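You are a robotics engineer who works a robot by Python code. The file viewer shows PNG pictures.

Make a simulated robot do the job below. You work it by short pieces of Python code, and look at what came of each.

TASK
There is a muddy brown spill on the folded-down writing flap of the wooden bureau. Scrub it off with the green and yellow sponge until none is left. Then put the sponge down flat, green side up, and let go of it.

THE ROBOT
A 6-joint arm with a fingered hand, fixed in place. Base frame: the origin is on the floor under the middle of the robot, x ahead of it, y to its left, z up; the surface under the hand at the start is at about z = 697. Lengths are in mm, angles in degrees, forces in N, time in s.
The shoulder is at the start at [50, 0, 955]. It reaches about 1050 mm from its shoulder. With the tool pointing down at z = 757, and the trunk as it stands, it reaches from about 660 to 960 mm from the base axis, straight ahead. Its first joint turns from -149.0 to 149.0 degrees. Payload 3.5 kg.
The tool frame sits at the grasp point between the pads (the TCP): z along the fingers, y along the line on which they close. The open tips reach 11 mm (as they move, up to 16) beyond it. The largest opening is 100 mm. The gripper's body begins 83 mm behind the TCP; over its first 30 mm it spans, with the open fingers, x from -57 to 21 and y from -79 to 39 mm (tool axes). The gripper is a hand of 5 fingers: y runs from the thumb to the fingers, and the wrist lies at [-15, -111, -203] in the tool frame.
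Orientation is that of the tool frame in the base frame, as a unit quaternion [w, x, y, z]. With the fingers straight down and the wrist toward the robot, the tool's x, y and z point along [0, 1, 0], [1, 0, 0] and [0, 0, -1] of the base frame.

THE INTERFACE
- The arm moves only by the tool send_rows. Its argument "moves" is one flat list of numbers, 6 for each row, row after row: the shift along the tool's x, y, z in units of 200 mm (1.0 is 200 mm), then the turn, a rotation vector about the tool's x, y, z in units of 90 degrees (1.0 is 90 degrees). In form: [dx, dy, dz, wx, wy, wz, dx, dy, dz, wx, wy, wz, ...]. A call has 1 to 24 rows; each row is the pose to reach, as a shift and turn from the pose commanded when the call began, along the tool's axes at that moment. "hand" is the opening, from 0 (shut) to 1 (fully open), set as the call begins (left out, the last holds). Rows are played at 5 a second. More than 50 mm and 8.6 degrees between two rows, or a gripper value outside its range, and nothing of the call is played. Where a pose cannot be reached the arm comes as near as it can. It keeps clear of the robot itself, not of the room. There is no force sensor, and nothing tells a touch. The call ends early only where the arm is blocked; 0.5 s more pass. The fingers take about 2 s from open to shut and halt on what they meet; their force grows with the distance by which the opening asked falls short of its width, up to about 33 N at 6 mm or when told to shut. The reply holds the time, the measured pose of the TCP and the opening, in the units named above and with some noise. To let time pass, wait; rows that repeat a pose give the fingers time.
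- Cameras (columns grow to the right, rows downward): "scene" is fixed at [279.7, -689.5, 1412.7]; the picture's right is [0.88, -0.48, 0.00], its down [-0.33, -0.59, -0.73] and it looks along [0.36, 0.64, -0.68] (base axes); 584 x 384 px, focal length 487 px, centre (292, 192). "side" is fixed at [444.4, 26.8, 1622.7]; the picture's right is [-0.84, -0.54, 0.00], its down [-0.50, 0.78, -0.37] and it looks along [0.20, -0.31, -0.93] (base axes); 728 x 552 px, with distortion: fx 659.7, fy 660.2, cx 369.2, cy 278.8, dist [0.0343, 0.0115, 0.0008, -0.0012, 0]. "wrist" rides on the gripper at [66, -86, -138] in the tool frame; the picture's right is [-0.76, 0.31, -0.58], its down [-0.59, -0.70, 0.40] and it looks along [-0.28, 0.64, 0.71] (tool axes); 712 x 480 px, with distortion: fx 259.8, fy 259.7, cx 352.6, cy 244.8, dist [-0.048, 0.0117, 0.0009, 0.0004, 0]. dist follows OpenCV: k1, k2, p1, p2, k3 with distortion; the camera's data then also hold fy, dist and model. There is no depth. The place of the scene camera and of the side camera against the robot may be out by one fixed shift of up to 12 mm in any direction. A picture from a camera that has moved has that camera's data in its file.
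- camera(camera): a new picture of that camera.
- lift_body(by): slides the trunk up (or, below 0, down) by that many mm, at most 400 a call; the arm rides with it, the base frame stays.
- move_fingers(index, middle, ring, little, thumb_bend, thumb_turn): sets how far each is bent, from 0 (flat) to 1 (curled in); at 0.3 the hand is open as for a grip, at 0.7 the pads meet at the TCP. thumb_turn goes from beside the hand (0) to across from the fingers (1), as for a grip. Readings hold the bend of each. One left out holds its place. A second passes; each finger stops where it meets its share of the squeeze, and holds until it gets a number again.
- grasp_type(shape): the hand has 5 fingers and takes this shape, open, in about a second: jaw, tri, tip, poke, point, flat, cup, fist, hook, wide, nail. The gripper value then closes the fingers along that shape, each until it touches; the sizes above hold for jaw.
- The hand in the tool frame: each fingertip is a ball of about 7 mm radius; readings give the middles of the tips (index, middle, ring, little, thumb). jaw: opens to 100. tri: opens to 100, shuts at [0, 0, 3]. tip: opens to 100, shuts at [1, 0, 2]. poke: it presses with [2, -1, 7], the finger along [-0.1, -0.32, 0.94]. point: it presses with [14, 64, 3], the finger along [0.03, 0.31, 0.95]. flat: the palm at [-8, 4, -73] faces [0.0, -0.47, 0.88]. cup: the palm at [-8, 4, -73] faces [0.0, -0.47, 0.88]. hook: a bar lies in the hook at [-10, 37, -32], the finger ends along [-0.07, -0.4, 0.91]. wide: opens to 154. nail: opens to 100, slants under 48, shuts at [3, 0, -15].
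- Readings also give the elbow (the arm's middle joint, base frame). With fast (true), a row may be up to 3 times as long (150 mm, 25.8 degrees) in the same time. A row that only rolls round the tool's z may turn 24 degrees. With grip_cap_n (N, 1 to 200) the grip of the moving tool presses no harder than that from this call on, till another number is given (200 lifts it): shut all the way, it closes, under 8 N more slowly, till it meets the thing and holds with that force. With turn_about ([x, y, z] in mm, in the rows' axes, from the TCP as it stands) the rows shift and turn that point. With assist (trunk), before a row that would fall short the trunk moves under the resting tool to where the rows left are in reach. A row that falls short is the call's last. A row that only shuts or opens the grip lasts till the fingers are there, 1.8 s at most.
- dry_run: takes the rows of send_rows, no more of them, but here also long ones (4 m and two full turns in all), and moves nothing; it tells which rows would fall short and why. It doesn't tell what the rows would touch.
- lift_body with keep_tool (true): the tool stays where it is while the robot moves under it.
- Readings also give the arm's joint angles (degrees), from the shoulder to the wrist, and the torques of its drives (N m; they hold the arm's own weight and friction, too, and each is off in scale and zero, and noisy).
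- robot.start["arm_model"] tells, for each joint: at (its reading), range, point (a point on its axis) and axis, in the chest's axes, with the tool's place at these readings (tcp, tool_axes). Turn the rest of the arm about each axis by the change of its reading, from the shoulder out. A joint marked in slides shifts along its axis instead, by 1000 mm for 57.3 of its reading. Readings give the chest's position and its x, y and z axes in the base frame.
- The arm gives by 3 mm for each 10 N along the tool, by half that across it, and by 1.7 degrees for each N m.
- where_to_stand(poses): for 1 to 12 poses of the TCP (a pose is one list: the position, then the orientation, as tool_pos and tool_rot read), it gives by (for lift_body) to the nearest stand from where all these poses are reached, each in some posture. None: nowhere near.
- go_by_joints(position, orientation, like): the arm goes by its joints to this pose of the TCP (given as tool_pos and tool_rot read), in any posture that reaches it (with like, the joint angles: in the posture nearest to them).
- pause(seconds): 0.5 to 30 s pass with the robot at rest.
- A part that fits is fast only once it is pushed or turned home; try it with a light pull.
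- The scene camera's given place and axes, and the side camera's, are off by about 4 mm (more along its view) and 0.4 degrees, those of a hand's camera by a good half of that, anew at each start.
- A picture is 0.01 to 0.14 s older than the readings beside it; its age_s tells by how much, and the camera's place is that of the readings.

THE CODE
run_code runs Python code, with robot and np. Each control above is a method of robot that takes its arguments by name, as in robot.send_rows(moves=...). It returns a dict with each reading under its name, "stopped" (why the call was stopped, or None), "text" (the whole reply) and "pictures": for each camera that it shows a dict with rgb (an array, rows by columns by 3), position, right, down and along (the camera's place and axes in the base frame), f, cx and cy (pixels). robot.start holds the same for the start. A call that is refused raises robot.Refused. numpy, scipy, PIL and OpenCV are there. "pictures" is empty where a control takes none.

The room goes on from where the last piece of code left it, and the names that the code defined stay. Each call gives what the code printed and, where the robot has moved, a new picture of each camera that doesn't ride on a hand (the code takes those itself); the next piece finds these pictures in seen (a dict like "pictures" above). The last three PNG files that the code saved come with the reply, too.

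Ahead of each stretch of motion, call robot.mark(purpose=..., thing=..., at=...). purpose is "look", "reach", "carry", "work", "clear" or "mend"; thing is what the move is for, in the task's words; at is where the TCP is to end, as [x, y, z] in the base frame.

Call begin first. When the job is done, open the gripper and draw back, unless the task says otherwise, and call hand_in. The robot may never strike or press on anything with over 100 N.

Request:
begin()

```text
The code runs in /workdir/runs/start0.
time: 0.0
tool_pos: [741.4, -50.5, 974.3]
tool_rot: [0.0, 0.707, 0.707, -0.001]
opening: 99.9
shape: jaw
bend: [0.3, 0.3, 0.3, 0.3, 0.3, 0.98]
fingertips: [[5.6, 55.4, 0.1], [-11.4, 56.9, 4.1], [-27.7, 57.5, -0.1], [-43.0, 53.1, -21.2], [0.0, -58.5, 3.3]]
joint angles: [6.4, 110.8, 0.0, 8.3, 4.0, -74.0, -6.3]
joint torques: [-0.54, 18.68, 1.29, 8.47, 0.09, 0.89, 0.02]
elbow: [539.0, -54.1, 1141.2]
trunk travel left (down, up): [-450.0, 260.0]
chest position: [-0.8, 0.4, 954.7]
chest axes: [[1.0, 0.0, 0.0005], [0.0, 1.0, -0.0005], [-0.0005, 0.0005, 1.0]]
at 0 s; pictures: scene, side
```

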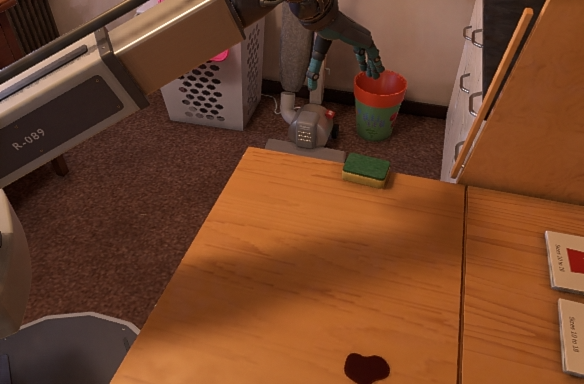

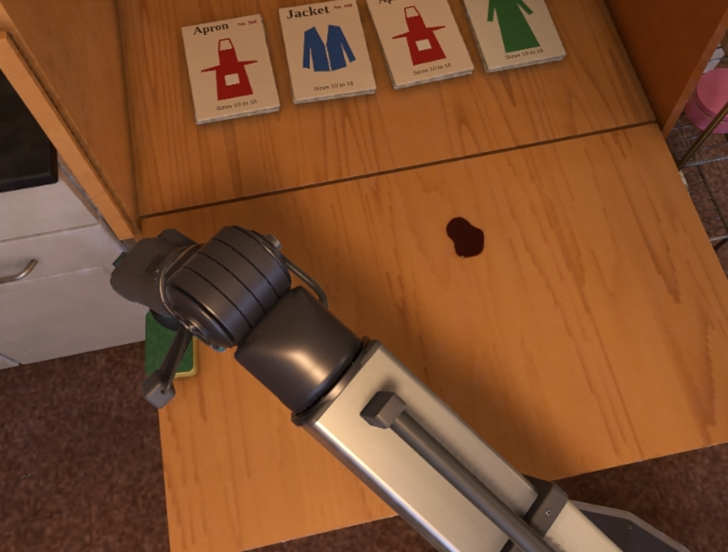

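```python
import numpy as np, cv2
from PIL import Image
print(robot.start.keys())
for k,v in robot.start.items():
    if k not in('pictures',): print(k, v)
for k,v in robot.start['pictures'].items():
    print(k,{a:b for a,b in v.items() if a!='rgb'})
w=robot.camera(camera='wrist')
print({a:b for a,b in w['pictures']['wrist'].items() if a!='rgb'})
Image.fromarray(w['pictures']['wrist']['rgb']).resize((1424,960),Image.LANCZOS).save('w0.png')
P0=robot.start['pictures']
Image.fromarray(P0['scene']['rgb']).resize((1752,1152),Image.LANCZOS).save('sc0.png')
Image.fromarray(P0['side']['rgb']).resize((1456,1104),Image.LANCZOS).save('si0.png')
```

```text
dict_keys(['stopped', 'text', 'time', 'tool_pos', 'tool_rot', 'opening', 'shape', 'bend', 'fingertips', 'joint angles', 'joint torques', 'elbow', 'trunk travel left (down, up)', 'chest position', 'chest axes', 'pictures', 'arm_model'])
stopped None
text time: 0.0
tool_pos: [741.4, -50.5, 974.3]
tool_rot: [0.0, 0.707, 0.707, -0.001]
opening: 99.9
shape: jaw
bend: [0.3, 0.3, 0.3, 0.3, 0.3, 0.98]
fingertips: [[5.6, 55.4, 0.1], [-11.4, 56.9, 4.1], [-27.7, 57.5, -0.1], [-43.0, 53.1, -21.2], [0.0, -58.5, 3.3]]
joint angles: [6.4, 110.8, 0.0, 8.3, 4.0, -74.0, -6.3]
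joint torques: [-0.54, 18.68, 1.29, 8.47, 0.09, 0.89, 0.02]
elbow: [539.0, -54.1, 1141.2]
trunk travel left (down, up): [-450.0, 260.0]
chest position: [-0.8, 0.4, 954.7]
chest axes: [[1.0, 0.0, 0.0005], [0.0, 1.0, -0.0005], [-0.0005, 0.0005, 1.0]]
time 0.0
tool_pos [741.4, -50.5, 974.3]
tool_rot [0.0, 0.707, 0.707, -0.001]
opening 99.9
shape jaw
bend [0.3, 0.3, 0.3, 0.3, 0.3, 0.98]
fingertips [[5.6, 55.4, 0.1], [-11.4, 56.9, 4.1], [-27.7, 57.5, -0.1], [-43.0, 53.1, -21.2], [0.0, -58.5, 3.3]]
joint angles [6.4, 110.8, 0.0, 8.3, 4.0, -74.0, -6.3]
joint torques [-0.54, 18.68, 1.29, 8.47, 0.09, 0.89, 0.02]
elbow [539.0, -54.1, 1141.2]
trunk travel left (down, up) [-450.0, 260.0]
chest position [-0.8, 0.4, 954.7]
chest axes [[1.0, 0.0, 0.0005], [0.0, 1.0, -0.0005], [-0.0005, 0.0005, 1.0]]
arm_model {'at': [6.44, 110.81, 0.0, 8.27, 4.03, -74.02, -6.27], 'range': [[-147.0, 147.0], [38.0, 138.0], [0.0, 0.0], [0.0, 19.0], [-164.0, 164.0], [-115.0, 115.0], [-172.0, 172.0]], 'point': [[50.4, -0.4, -129.7], [50.5, -0.5, 0.3], [385.0, -38.3, 128.0], [537.6, -55.6, 186.3], [537.6, -55.6, 186.3], [630.6, -66.1, 221.7], [669.6, -66.1, 169.8]], 'axis': [[-0.0005, 0.0005, -1.0], [-0.1122, -0.9937, -0.0004], [0.0, 0.0, 0.0], [0.9291, -0.1051, 0.3547], [0.9291, -0.1051, 0.3547], [-0.0872, -0.994, -0.0662], [0.6013, 0.0004, -0.799]], 'slides': [False, False, False, True, False, False, False], 'tcp': [741.6, -51.0, 18.7], 'tool_axes': [[-0.0001, 1.0, 0.0005], [1.0, 0.0001, -0.0006], [-0.0006, 0.0005, -1.0]]}
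scene {'position': array([ 279.7, -689.5, 1412.7]), 'right': array([ 0.8752, -0.4837,  0.    ]), 'down': array([-0.3281, -0.5937, -0.7347]), 'along': array([ 0.3554,  0.643 , -0.6784]), 'f': 487.1, 'cx': 292.0, 'cy': 192.0, 'age_s': 0.057}
wrist {'position': array([ 654. ,   15.8, 1114.3]), 'right': array([ 0.3064, -0.7564,  0.5778]), 'down': array([-0.7034, -0.5889, -0.3981]), 'along': array([ 0.6414, -0.2844, -0.7125]), 'f': 259.8, 'cx': 352.6, 'cy': 244.8, 'fy': 259.7, 'dist': array([-0.048 ,  0.0117,  0.0009,  0.0004,  0.    ]), 'model': 'radial', 'age_s': 0.042}
side {'position': array([ 444.4,   26.8, 1622.7]), 'right': array([-0.8397, -0.543 ,  0.    ]), 'down': array([-0.5045,  0.78  , -0.3702]), 'along': array([ 0.201 , -0.3109, -0.9289]), 'f': 659.7, 'cx': 369.2, 'cy': 278.8, 'fy': 660.2, 'dist': array([ 0.0343,  0.0115,  0.0008, -0.0012,  0.    ]), 'model': 'radial', 'age_s': 0.069}
{'position': array([ 654. ,   15.8, 1114.3]), 'right': array([ 0.3064, -0.7564,  0.5778]), 'down': array([-0.7034, -0.5889, -0.3981]), 'along': array([ 0.6414, -0.2844, -0.7125]), 'f': 259.8, 'cx': 352.6, 'cy': 244.8, 'fy': 259.7, 'dist': array([-0.048 ,  0.0117,  0.0009,  0.0004,  0.    ]), 'model': 'radial', 'age_s': 0.042}
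at 0 s; pictures: w0.png, sc0.png, si0.png
```

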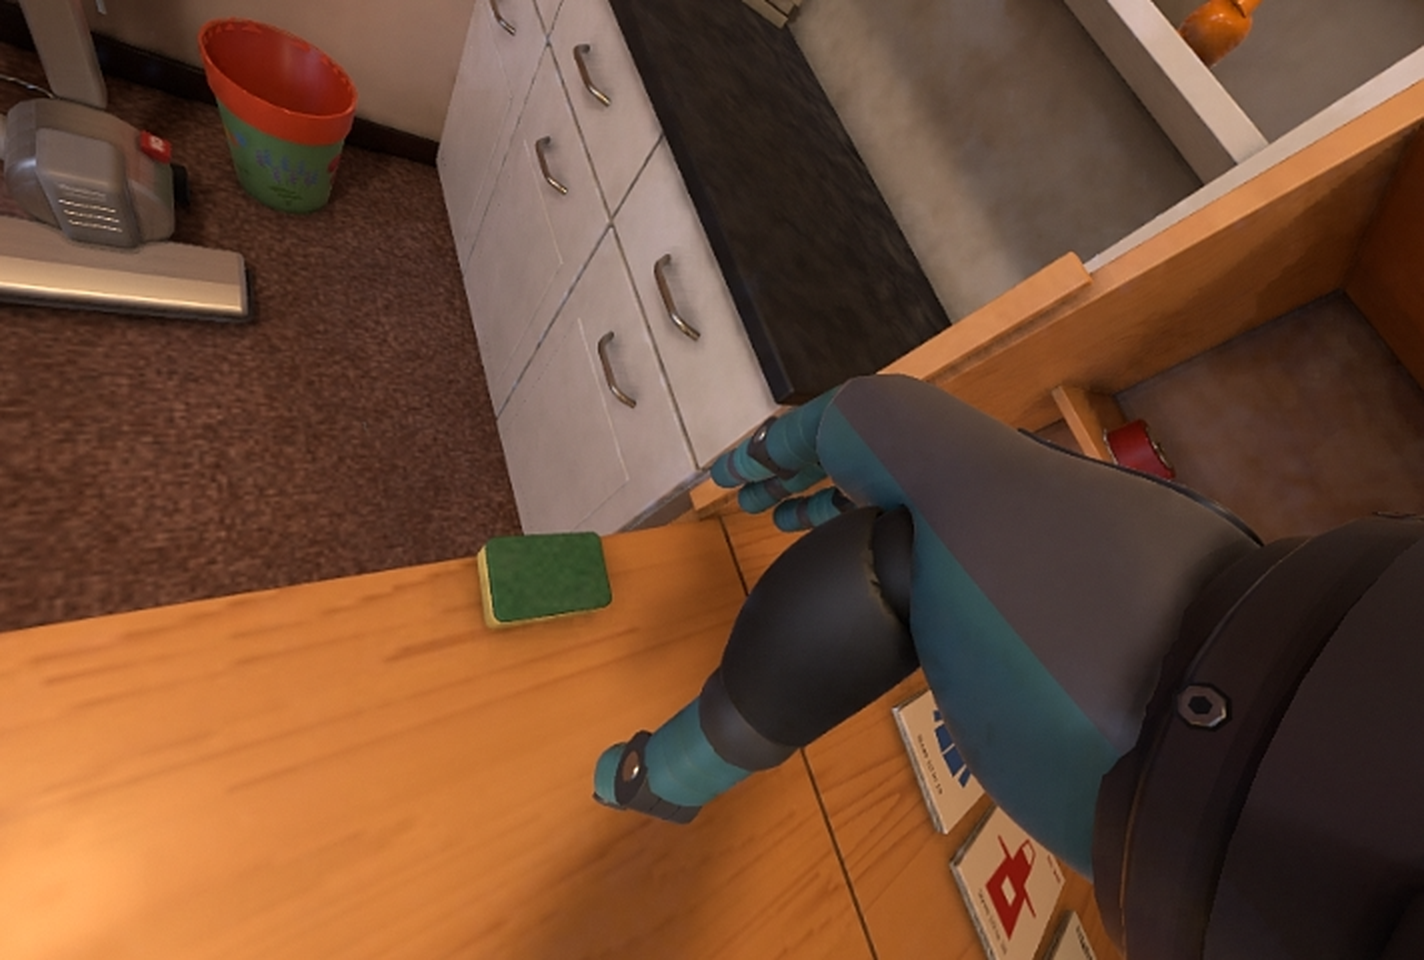

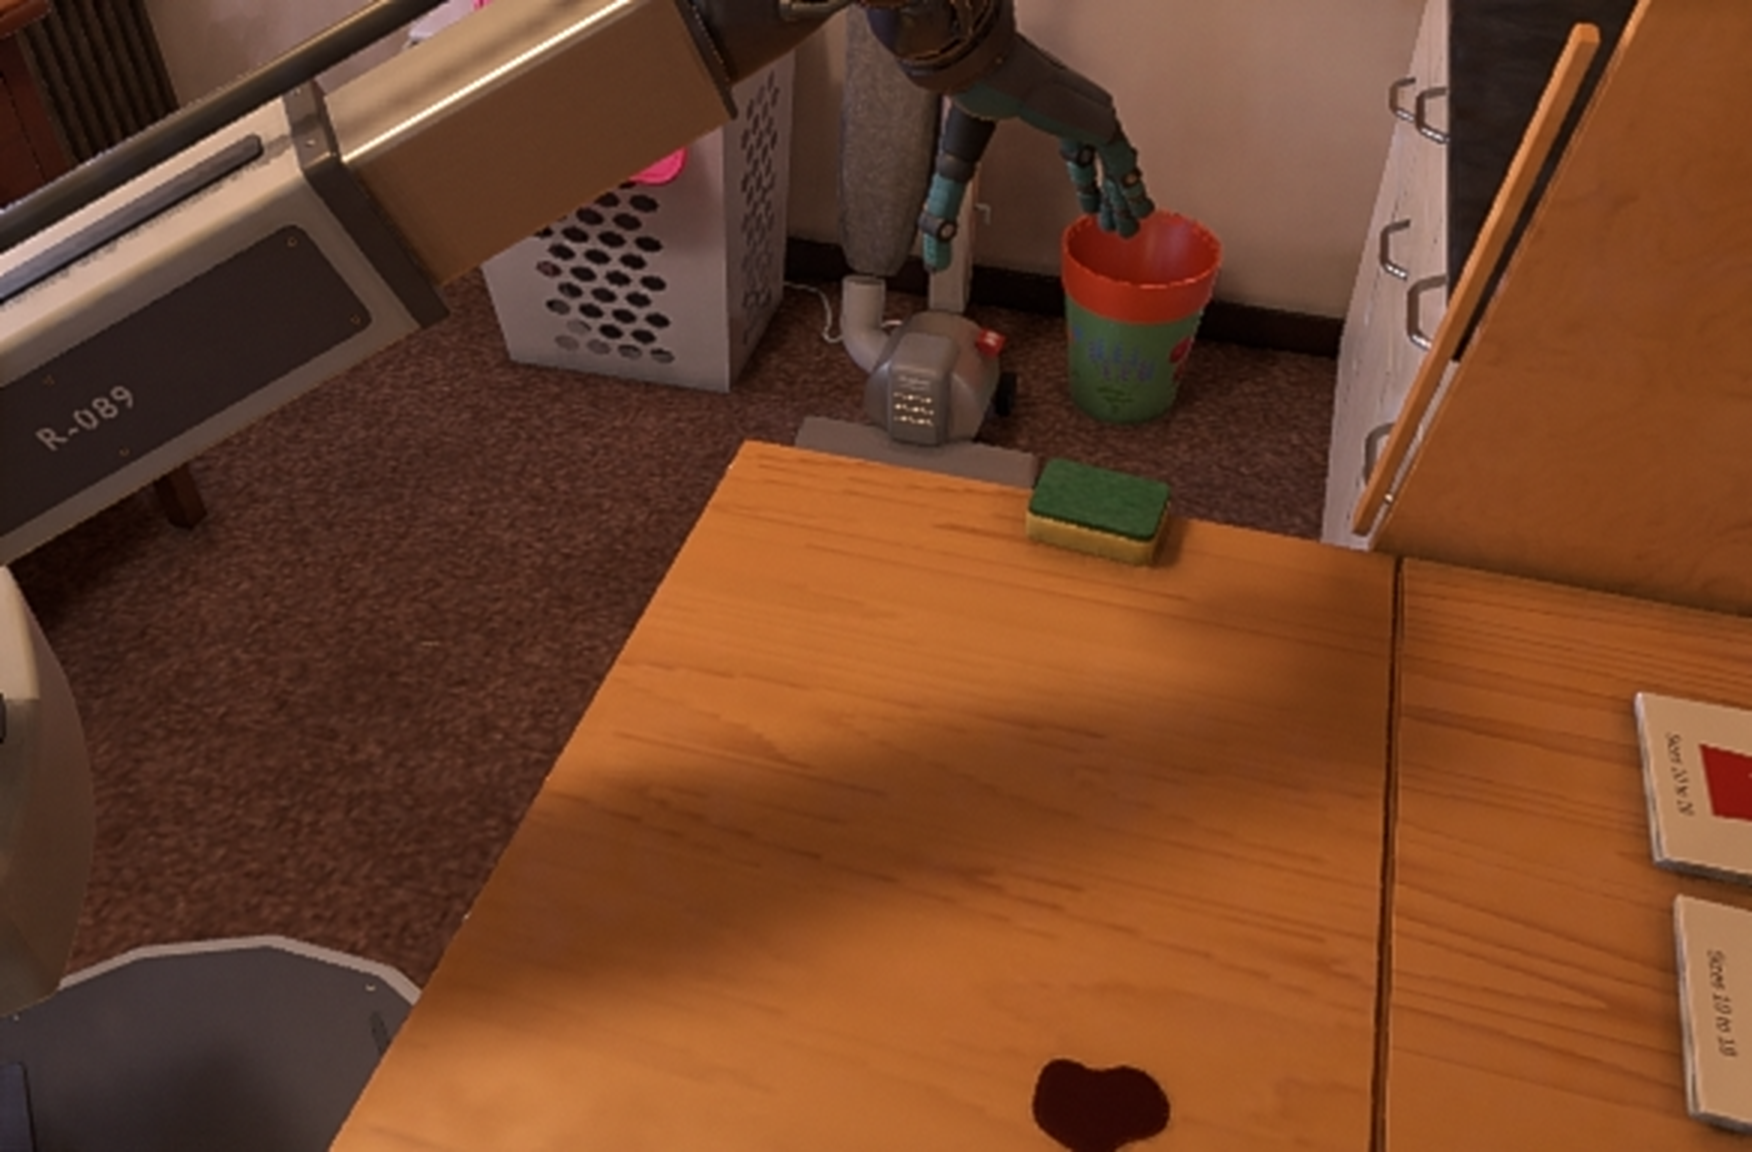

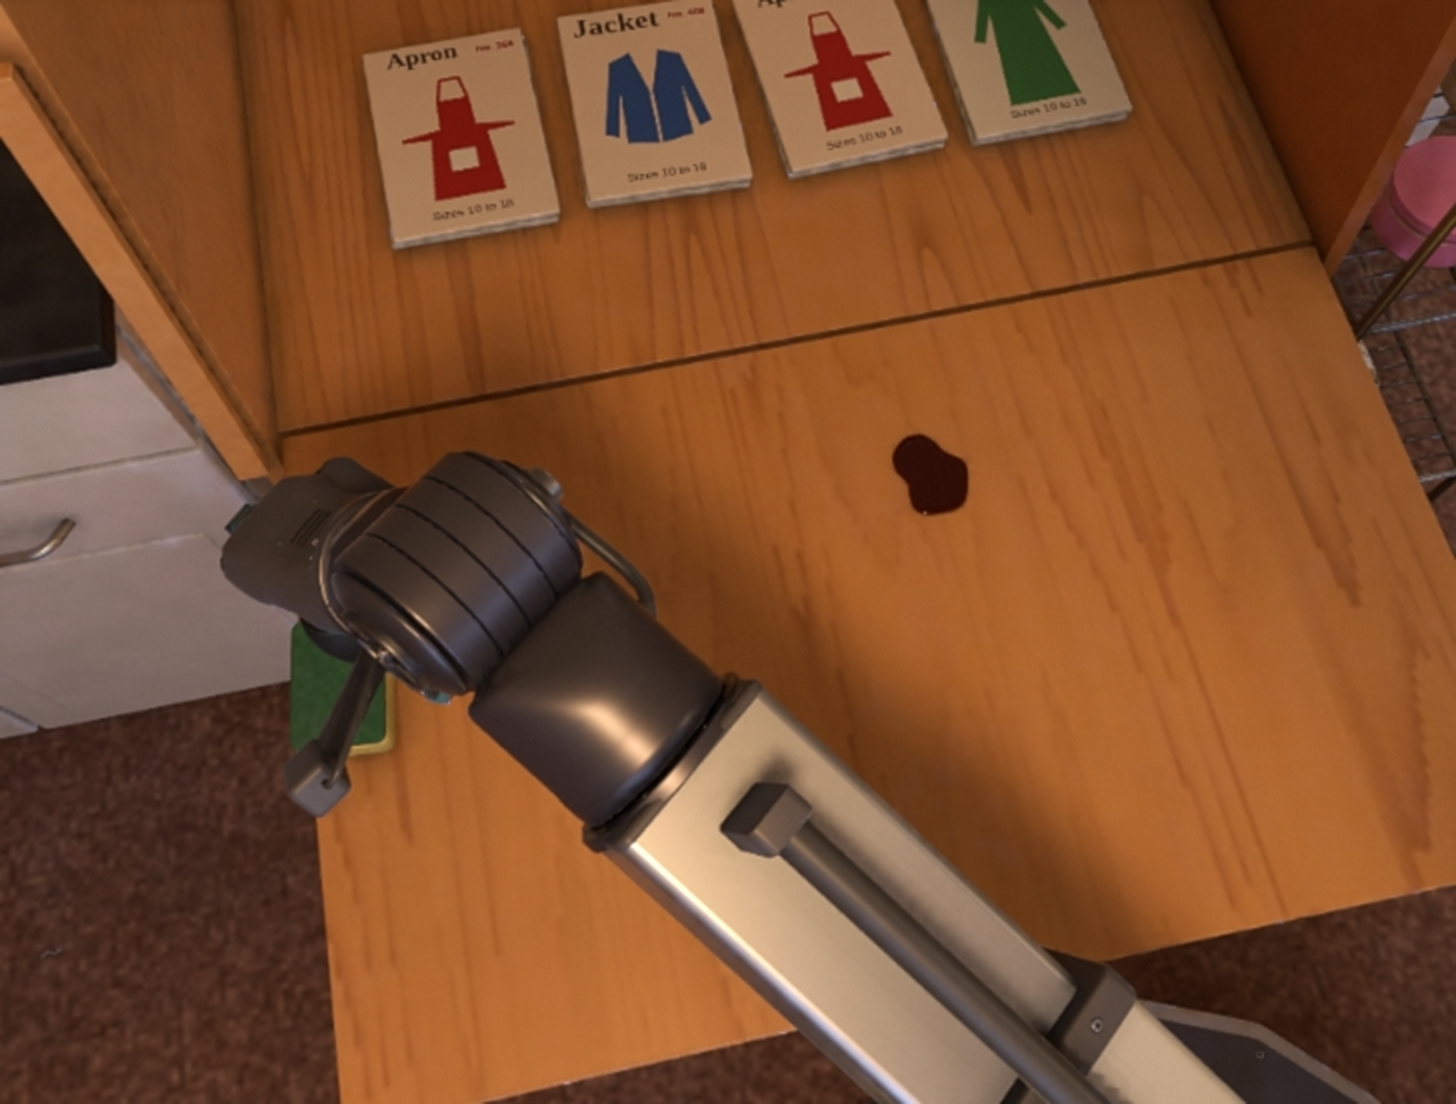

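```python
from scipy.spatial.transform import Rotation as Rot
def Kd(c):
    K=np.array([[c['f'],0,c['cx']],[0,c.get('fy',c['f']),c['cy']],[0,0,1.]])
    return K,np.array(c.get('dist',np.zeros(5)),float)
def ray(c,u,v):
    K,d=Kd(c)
    n=cv2.undistortPointsIter(np.array([[[u,v]]],float),K,d,None,None,(3,50,1e-9))[0,0]
    r=n[0]*c['right']+n[1]*c['down']+c['along']
    return np.array(c['position'],float),r/np.linalg.norm(r)
def onz(c,u,v,z):
    o,r=ray(c,u,v); return o+r*(z-o[2])/r[2]
def proj(c,P):
    P=np.atleast_2d(P).astype(float); K,d=Kd(c)
    R=np.array([c['right'],c['down'],c['along']]); Q=(P-c['position'])@R.T
    return cv2.projectPoints(Q,np.zeros(3),np.zeros(3),K,d)[0][:,0]
def tri(obs):
    A=np.zeros((3,3));b=np.zeros(3);rs=[ray(*o) for o in obs]
    for o,r in rs:
        M=np.eye(3)-np.outer(r,r);A+=M;b+=M@o
    p=np.linalg.solve(A,b)
    return p,[round(float(np.linalg.norm(np.cross(p-o,r))),1) for o,r in rs]
def crop(c,x0,y0,x1,y1,s,name,grid=10):
    im=c['rgb'][y0:y1,x0:x1]
    im=cv2.resize(im,None,fx=s,fy=s,interpolation=cv2.INTER_CUBIC).copy()
    if grid:
        for x in range((x0//grid+1)*grid,x1,grid):
            X=int((x-x0+.5)*s); cv2.line(im,(X,0),(X,8),(255,255,255),1); cv2.putText(im,str(x),(X-12,20),0,.35,(255,255,255),1)
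        for y in range((y0//grid+1)*grid,y1,grid):
            Y=int((y-y0+.5)*s); cv2.line(im,(0,Y),(8,Y),(255,255,255),1); cv2.putText(im,str(y),(10,Y+4),0,.35,(255,255,255),1)
    Image.fromarray(im).save(name)
W0=P0['wrist'];SC0=P0['scene'];SI0=P0['side']
crop(W0,225,250,325,325,10,'a.png')
crop(SC0,325,140,405,200,12,'b.png')
crop(SI0,130,295,220,395,9,'c.png')
```

```text
at 0 s; pictures: a.png, b.png, c.png
```

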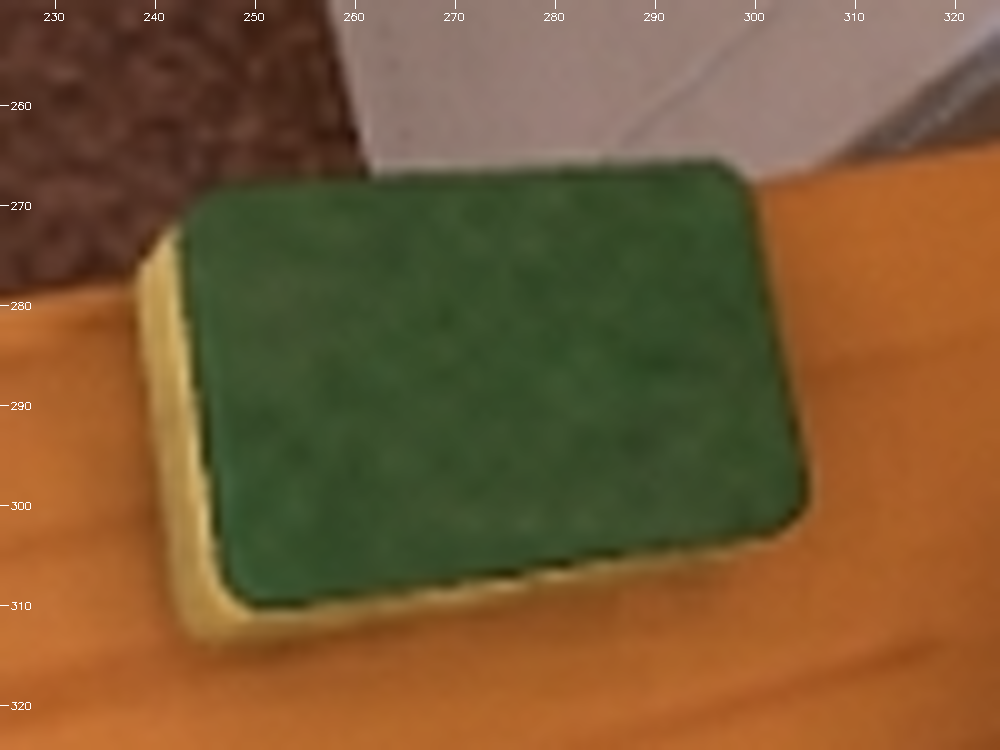

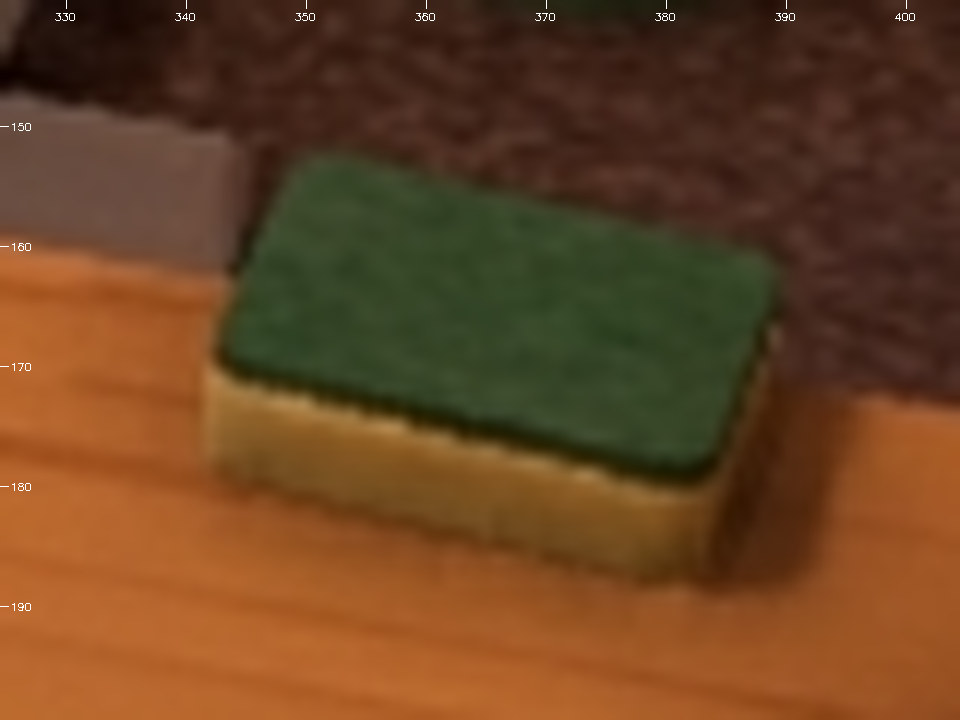

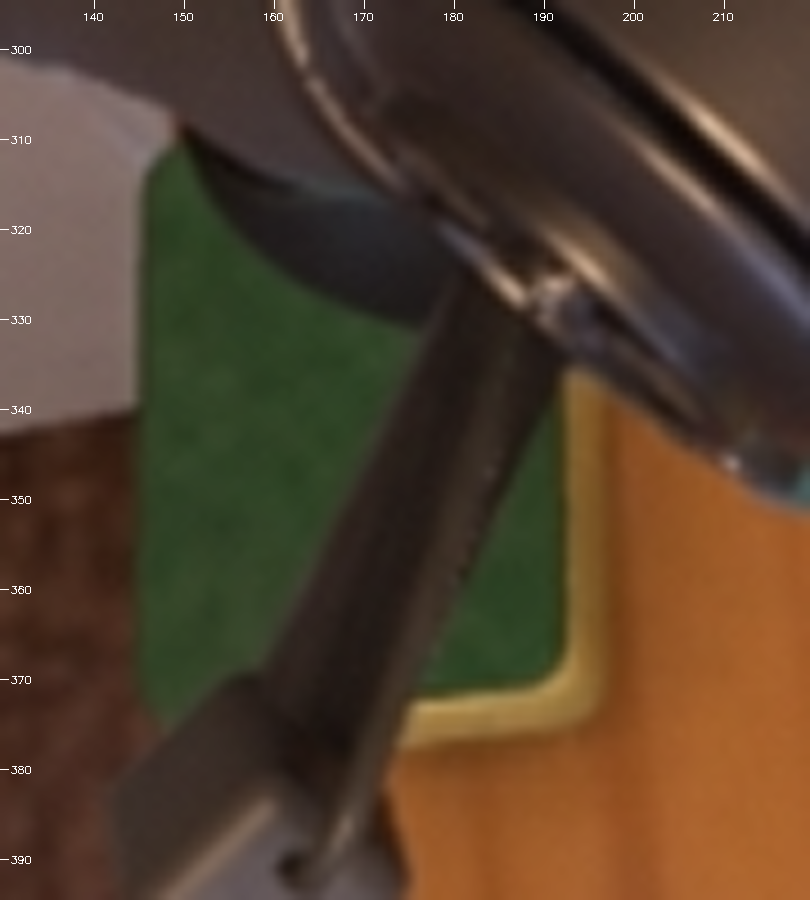

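```python
# top corners (virtual sharp corners): far-left(near robot, +y), far-right, near-right, near-left
wc=[(242.6,268.5),(299.3,264.9),(306.6,302.6),(247.3,310.9)]
sc=[(349.4,151.6),(390.3,160.6),(383.8,179.0),(341.8,169.3)]
for a,b in zip(wc,sc):
    p,e=tri([(W0,*a),(SC0,*b)]); print(p.round(1),e)
print('side corner',tri([(W0,*wc[3]),(SC0,*sc[3]),(SI0,192,370.5)]))
for z in (722,726,730):
    print(z)
    for c,pts in((W0,wc),(SC0,sc)):
        Q=np.array([onz(c,*p,z) for p in pts]); print(Q[:,:2].round(1).tolist(),Q.mean(0).round(1),[round(np.linalg.norm(Q[i]-Q[(i+1)%4]),1) for i in range(4)], np.degrees(np.arctan2(*((Q[1]-Q[0]+Q[2]-Q[3])[[1,0]]))).round(1))
    print(onz(SI0,192,370.5,z),onz(SI0,145,376,z))
def spillmask(c,box):
    im=c['rgb'].astype(int);m=(im[...,0]<95)&(im[...,1]<40)
    mm=np.zeros_like(m);x0,y0,x1,y1=box;mm[y0:y1,x0:x1]=m[y0:y1,x0:x1];return mm
for c,box in((SC0,(335,345,400,384)),(SI0,(435,205,500,270))):
    m=spillmask(c,box);v,u=np.nonzero(m);Q=np.array([onz(c,a,b,697) for a,b in zip(u,v)])
    print(len(u),u.mean(),v.mean(),Q.mean(0),Q.min(0),Q.max(0))
print(tri([(SC0,366.8,367.4),(SI0,465.6,237.3)]))
print('hinge left',tri([(SC0,466,186),(SI0,140,217.5),(W0,359.5,258.5)]))
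for n,c,p in [('flap corner',SC0,(248.3,146.7)),('flap edge',SC0,(111,383)),('hingeL',SC0,(466,186)),('hingeL',SI0,(140,217.5)),('hingeR',SI0,(657,122)),('front',SI0,(727,443)),('front',SI0,(228,551)),('left',SI0,(170,551)),('right',SI0,(727,280)),('left',W0,(0,316)),('left',W0,(230,279))]:
    print(n,onz(c,*p,697).round(1))
```

```text
[820.4  11.2 732.1] [4.5, 4.5]
[880.6 -60.  733.5] [4.2, 4.2]
[ 831.7 -101.8  731.5] [4.0, 4.0]
[773.3 -29.1 727.8] [3.9, 3.9]
side corner (array([772.47006616, -27.88754667, 726.61234391]), [5.5, 2.4, 3.1])
722
[[829.6, 9.8], [892.4, -63.6], [840.5, -106.3], [779.0, -31.2]] [835.4 -47.8 722. ] [np.float64(96.5), np.float64(67.2), np.float64(97.1), np.float64(65.1)] -50.1
[[823.1, 21.1], [885.2, -50.7], [834.4, -94.3], [773.1, -23.4]] [828.9 -36.8 722. ] [np.float64(94.9), np.float64(66.9), np.float64(93.7), np.float64(66.9)] -49.1
[771.37308573 -26.36519506 722.        ] [820.76849996  14.47605149 722.        ]
726
[[827.8, 9.8], [889.9, -62.8], [838.6, -105.1], [777.7, -30.7]] [833.5 -47.2 726. ] [np.float64(95.6), np.float64(66.5), np.float64(96.1), np.float64(64.4)] -50.1
[[819.9, 17.0], [881.7, -54.4], [831.2, -97.8], [770.3, -27.3]] [825.8 -40.6 726. ] [np.float64(94.3), np.float64(66.6), np.float64(93.2), np.float64(66.5)] -49.1
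[769.92100142 -26.12908895 726.        ] [819.09705109  14.53078203 726.        ]
730
[[826.0, 9.9], [887.5, -62.0], [836.7, -103.8], [776.5, -30.2]] [831.7 -46.5 730. ] [np.float64(94.6), np.float64(65.8), np.float64(95.2), np.float64(63.7)] -50.1
[[816.8, 12.9], [878.2, -58.1], [828.0, -101.2], [767.4, -31.1]] [822.6 -44.4 730. ] [np.float64(93.8), np.float64(66.2), np.float64(92.7), np.float64(66.1)] -49.1
[768.4689171  -25.89298283 730.        ] [817.42560221  14.58551256 730.        ]
1077 365.7372330547818 368.3324048282266 [ 559.50796601 -420.4365714   697.        ] [ 526.97435468 -446.98673635  697.        ] [ 593.43574287 -388.59727596  697.        ]
1055 465.1317535545024 237.15071090047394 [ 557.68653744 -422.08857083  697.        ] [ 525.47597889 -448.30575605  697.        ] [ 592.23011389 -390.08651401  697.        ]
(array([ 558.27645695, -421.15436259,  700.80992254]), [2.0, 2.0])
hinge left (array([1003.14996622, -176.77970422,  696.83321201]), [3.3, 2.2, 5.3])
flap corner [640.3 180.5 697. ]
flap edge [ 206.8 -252.6  697. ]
hingeL [ 998.3 -178.9  697. ]
hingeL [1000.8 -175.4  697. ]
hingeR [ 396.2 -776.4  697. ]
front [ 105.8 -345.9  697. ]
front [592.5 132.  697. ]
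left [655.2 171.8 697. ]
right [ 194.2 -572.3  697. ]
left [654.5 174.4 697. ]
left [815.   15.1 697. ]
at 0 s; pictures: none, as the robot has not moved
```

```python
def Ryaw(a):
    a=np.radians(a); y=np.array([np.cos(a),np.sin(a),0]); z=np.array([0,0,-1.]); x=np.cross(y,z)
    return np.column_stack([x,y,z])
def q2R(q): return Rot.from_quat([q[1],q[2],q[3],q[0]]).as_matrix()
def R2q(R):
    q=Rot.from_matrix(R).as_quat(); return [q[3],q[0],q[1],q[2]]
cmd={'p':np.array([741.2,-50.5,974.0]),'R':Ryaw(0)}
def rows(poses):
    out=[]
    for p,R in poses:
        out+=list(cmd['R'].T@(np.array(p)-cmd['p'])/200)+list(Rot.from_matrix(cmd['R'].T@R).as_rotvec()/(np.pi/2))
    return [float(round(v,6)) for v in out]
log=[]
def show(r):
    R=q2R(r['tool_rot']); e=np.degrees(Rot.from_matrix(R@cmd['R'].T).as_rotvec())
    print('t',r['time'],'stop',r['stopped'],'pos',r['tool_pos'],'err',(np.array(r['tool_pos'])-cmd['p']).round(1),'rot err',e.round(2),'open',r['opening'])
    print('  q',r['joint angles'],'tau',r['joint torques'],'chest',r['chest position'])
def play(poses,**k):
    r=robot.send_rows(moves=rows(poses),**k)
    cmd['p']=np.array(poses[-1][0],float);cmd['R']=poses[-1][1]
    log.append(r);show(r);return r
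test=[([828,-41,800],Ryaw(40.4)),([828,-41,718],Ryaw(40.4)),([828,-41,770],Ryaw(40.4)),([558,-421,770],Ryaw(5)),([558,-421,712],Ryaw(5)),([500,-421,712],Ryaw(5)),([510,-370,712],Ryaw(5)),([600,-470,712],Ryaw(5))]
d=robot.dry_run(moves=rows(test));print(d['text'])
print(robot.where_to_stand(poses=[list(p)+R2q(R) for p,R in test])['text'])
```

```text
every row is in reach
fingertips at the last pose, as now bent (base frame): [[654.0, -459.0, 712.0], [658.0, -476.0, 708.0], [659.0, -493.0, 712.0], [656.0, -508.0, 733.0], [542.0, -475.0, 709.0]]
by: 0.0
at 0 s; pictures: scene, side
```

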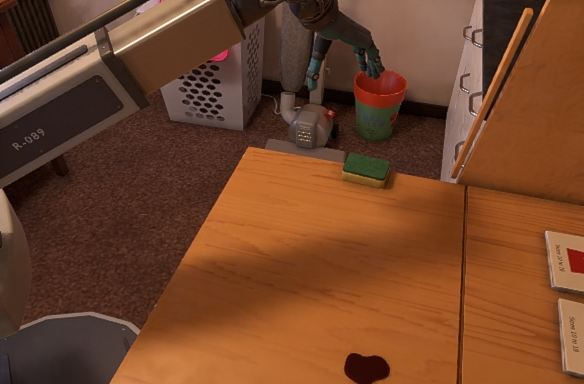

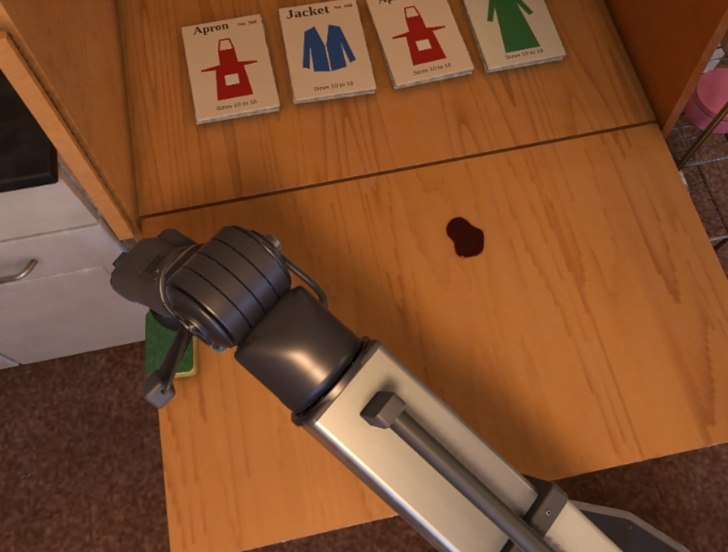

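```python
def ease(n):
    t=np.arange(1,n+1)/n
    return 0.5*(3*t**2-2*t**3)+0.5*t
p0=cmd['p'].copy(); p1=np.array([826.,-39.,790.])
poses=[]
for s in ease(7):
    sh=1-(1-s)**1.5
    p=np.array([*(p0[:2]+(p1-p0)[:2]*sh),p0[2]+(p1[2]-p0[2])*s])
    poses.append((p,Ryaw(40.2*s)))
robot.mark(purpose='reach',thing='green and yellow sponge',at=[826,-39,719])
r=play(poses,hand=1.0)
W1=robot.camera(camera='wrist')['pictures']['wrist']
Image.fromarray(W1['rgb']).resize((1424,960),Image.LANCZOS).save('w1.png')
crop(W1,220,250,400,410,6,'a.png')
```

```text
t 1.9 stop None pos [826.4, -39.8, 788.5] err [ 0.4 -0.8 -1.5] rot err [-0.16  0.2   0.  ] open 99.9
  q [9.9, 93.0, 0.0, 13.3, 29.3, -70.0, -54.6] tau [-0.4, 22.56, 1.2, 1.18, 0.54, 0.44, 0.18] chest [-0.6, 0.3, 954.7]
at 2 s; pictures: scene, side, w1.png, a.png
```

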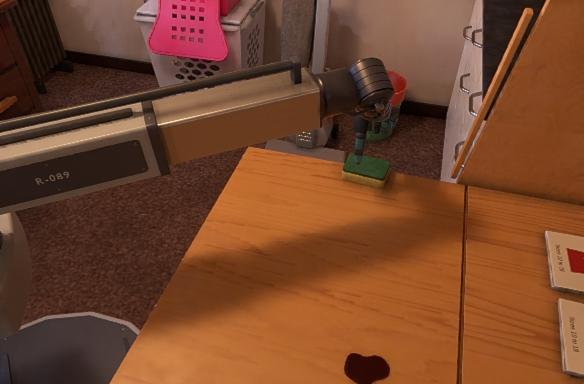

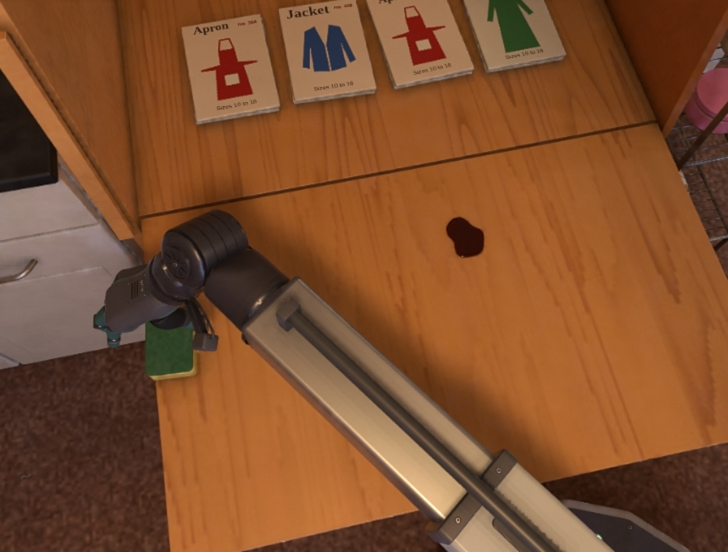

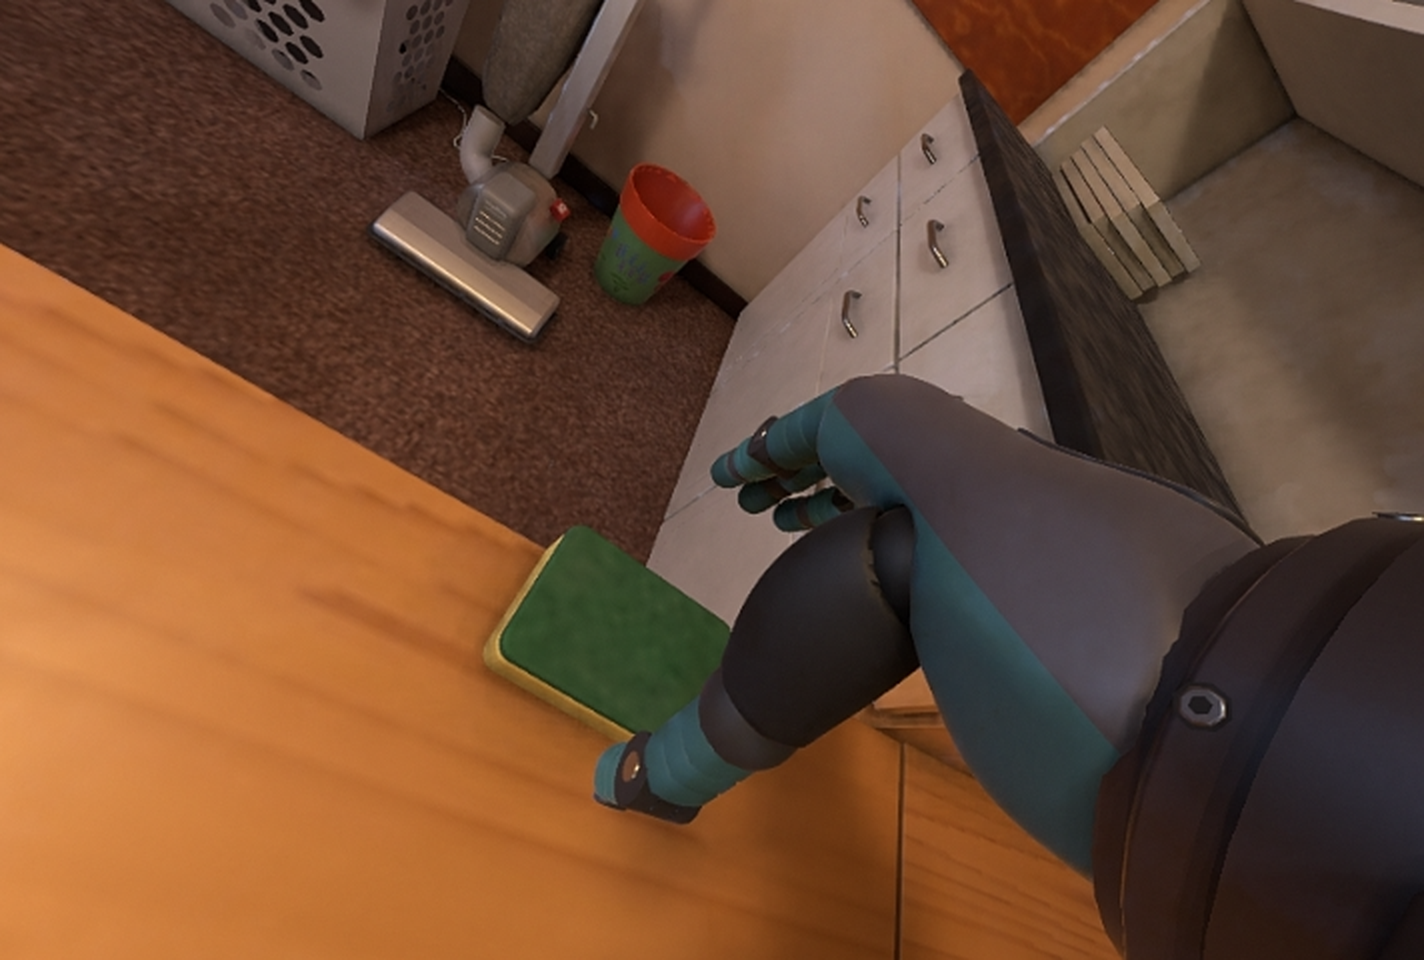

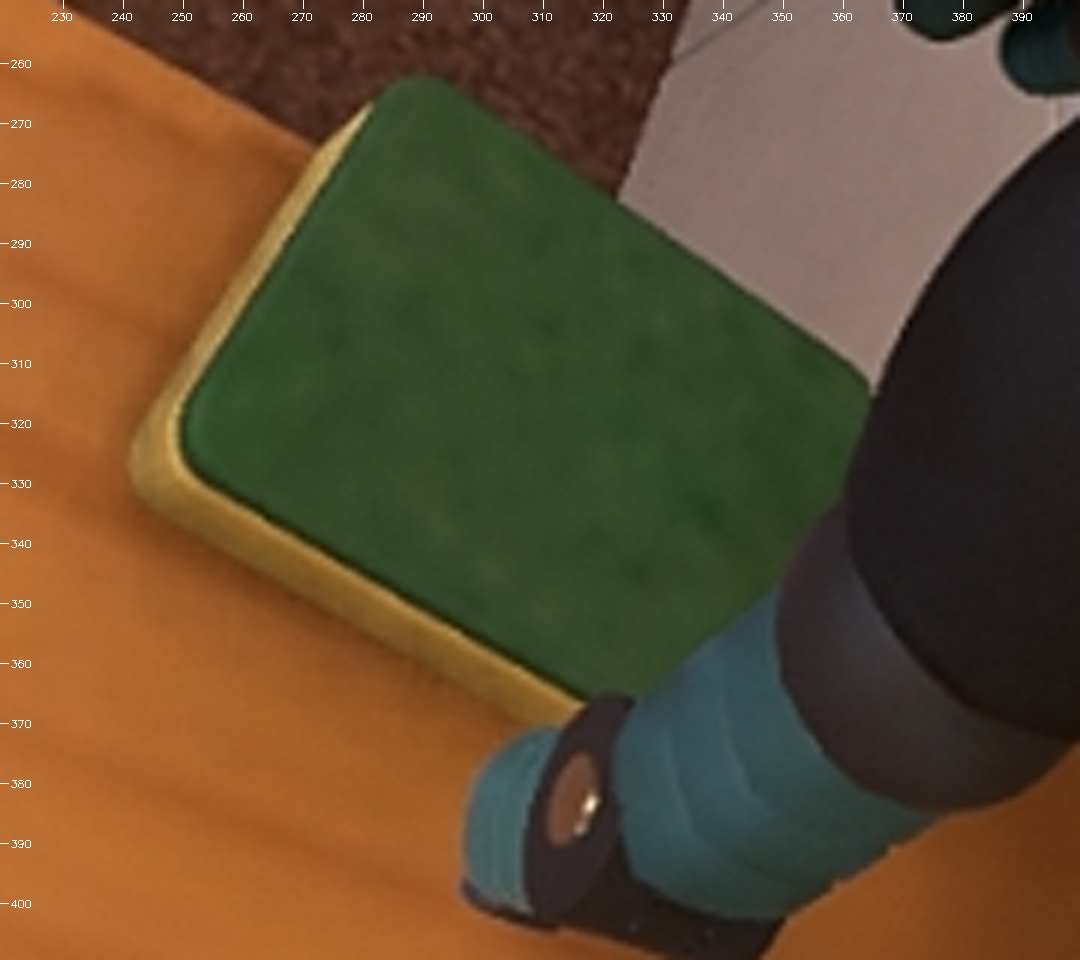

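```python
w1=[(287.3,258.5),(367.5,313.5),None,(246.7,326.3)]
for i in (0,1,3):
    print(i,tri([(W0,*wc[i]),(W1,*w1[i])]),tri([(SC0,*sc[i]),(W1,*w1[i])]))
print('bottom corner',tri([(W0,242.8,314.8),(W1,238.7,330.5)]))
Rt=q2R(r['tool_rot']);pt=np.array(r['tool_pos'])
for z in (723,727,731):
    Q=np.array([onz(W1,*w1[i],z) for i in (0,1,3)]+[onz(W1,315,366,z)])
    c=(Q[1]+Q[2])/2
    print(z,Q.round(1).tolist(),'c',c.round(1),'L',np.linalg.norm(Q[1]-Q[0]).round(1),'W',np.linalg.norm(Q[2]-Q[0]).round(1),'ang',np.degrees(np.arctan2(*(Q[1]-Q[0])[[1,0]])).round(1),np.degrees(np.arctan2(*(Q[3]-Q[2])[[1,0]])).round(1),'tool',(Rt.T@(c-pt)).round(1))
# check the camera against the finger tips
tips=np.array(r['fingertips'])@Rt.T+pt
print(proj(W1,tips).round(1))
im=cv2.resize(W1['rgb'],None,fx=2,fy=2).copy()
for u,v in proj(W1,tips): cv2.circle(im,(int(2*u+1),int(2*v+1)),3,(255,0,0),-1)
Image.fromarray(im[400:860,480:960]).resize((960,920)).save('a.png')
```

```text
0 (array([824.39386614,   9.96080933, 733.49634251]), [0.1, 0.1]) (array([820.1496493 ,  11.03000277, 732.34458879]), [4.4, 4.4])
1 (array([885.2883724 , -60.74082053, 732.85665585]), [0.7, 0.7]) (array([879.2060561 , -59.77232052, 734.03272631]), [3.4, 3.4])
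3 (array([779.87673385, -31.29451786, 720.6253929 ]), [0.4, 0.4]) (array([773.7263871 , -29.90074642, 727.91611606]), [4.6, 4.6])
bottom corner (array([778.59255481, -31.14195376, 700.16077615]), [1.0, 1.0])
723 [[830.1, 12.9, 723.0], [893.2, -60.9, 723.0], [779.6, -31.4, 723.0], [820.4, -80.1, 723.0]] c [836.4 -46.2 723. ] L 97.1 W 67.1 ang -49.5 -50.1 tool [-11.3   3.8  65.5]
727 [[827.9, 11.8, 727.0], [889.8, -60.6, 727.0], [778.4, -31.6, 727.0], [818.4, -79.4, 727.0]] c [834.1 -46.1 727. ] L 95.2 W 65.8 ang -49.5 -50.1 tool [-9.8  2.1 61.5]
731 [[825.7, 10.7, 731.0], [886.3, -60.3, 731.0], [777.2, -31.9, 731.0], [816.4, -78.7, 731.0]] c [831.8 -46.1 731. ] L 93.3 W 64.5 ang -49.5 -50.1 tool [-8.3  0.3 57.5]
[[364.  235.2]
 [376.8 248.3]
 [394.3 257.2]
 [425.4 262.7]
 [309.3 387.9]]
at 2 s; pictures: a.png
```

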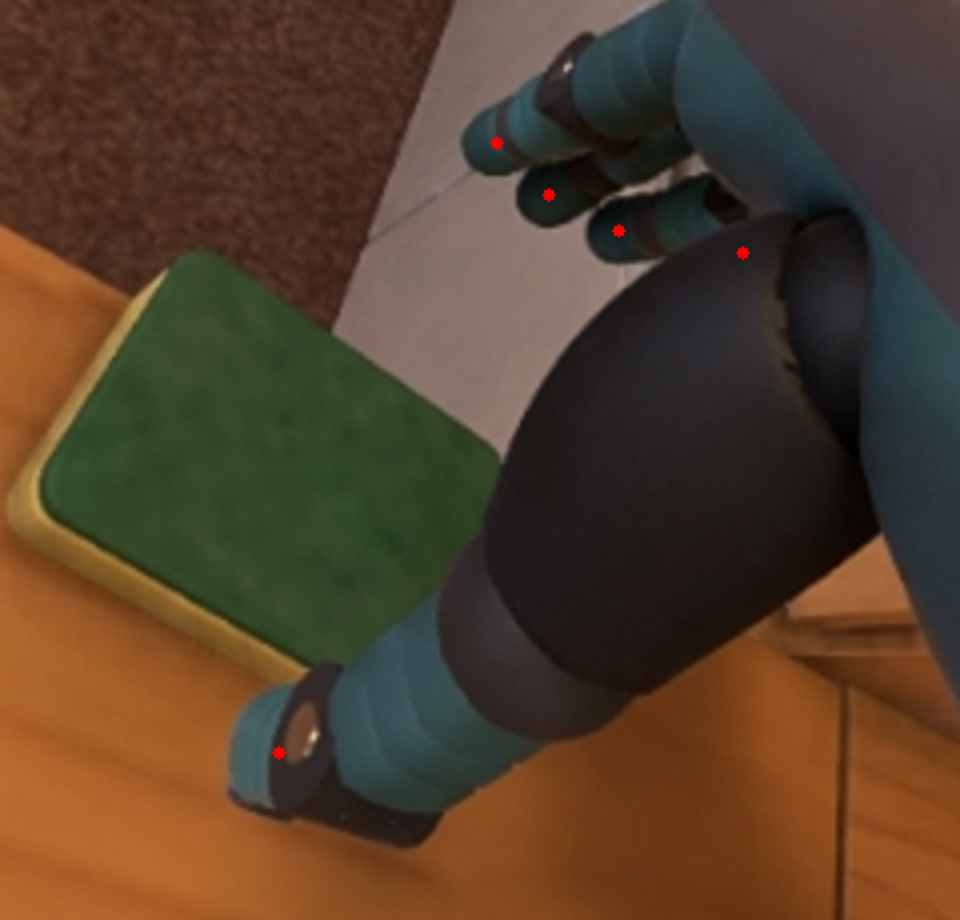

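```python
p0=cmd['p'].copy(); p1=np.array([828.7,-40.6,721.3]); YG=40.3
robot.mark(purpose='reach',thing='green and yellow sponge',at=[829,-41,720])
r=play([(p0+(p1-p0)*s,Ryaw(YG)) for s in (0.25,0.6,0.87,1.0)],hand=0.9)
print(r['fingertips'])
r=play([(p1,Ryaw(YG))],hand=0.0,grip_cap_n=25)
print(r['text'])
W2=robot.camera(camera='wrist')['pictures']['wrist']
crop(W2,220,190,480,430,4,'a.png',20)
```

```text
t 3.1 stop None pos [827.9, -40.2, 719.8] err [-0.8  0.4 -1.5] rot err [-0.21  0.1  -0.35] open 91.9
  q [10.0, 87.4, 0.0, 13.5, 30.4, -65.2, -57.5] tau [0.03, 23.05, 0.82, -1.67, 0.73, 0.5, 0.02] chest [-0.6, 0.3, 954.7]
[[5.4, 50.8, 1.6], [-12.1, 52.7, 4.6], [-26.7, 52.2, 1.2], [-43.6, 49.8, -18.8], [-0.5, -53.4, 2.5]]
t 4.8 stop None pos [828.5, -41.3, 720.3] err [-0.2 -0.7 -1. ] rot err [-0.21  0.1  -0.35] open 56.1
  q [10.0, 87.5, 0.0, 13.5, 30.4, -65.2, -57.5] tau [-0.54, 21.96, 1.7, -1.48, 0.7, 0.26, 0.06] chest [-0.6, 0.3, 954.7]
time: 4.8
tool_pos: [828.5, -41.3, 720.3]
tool_rot: [0.0, 0.423, 0.906, -0.002]
opening: 56.1
shape: jaw
bend: [0.49, 0.5, 0.49, 0.44, 0.45, 0.99]
fingertips: [[6.1, 34.5, 3.8], [-10.4, 32.2, 3.7], [-26.9, 33.9, 1.3], [-42.8, 41.5, -14.8], [0.0, -39.8, 3.3]]
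joint angles: [10.0, 87.5, 0.0, 13.5, 30.4, -65.2, -57.5]
joint torques: [-0.54, 21.96, 1.7, -1.48, 0.7, 0.26, 0.06]
elbow: [656.3, -109.9, 929.4]
joints allow a turn about the tool's z of: [150.0, -50.0]
trunk travel left (down, up): [-450.0, 260.0]
chest position: [-0.6, 0.3, 954.7]
chest axes: [[1.0, 0.0, 0.0003], [0.0, 1.0, -0.0004], [-0.0003, 0.0004, 1.0]]
at 5 s; pictures: scene, side, a.png
```

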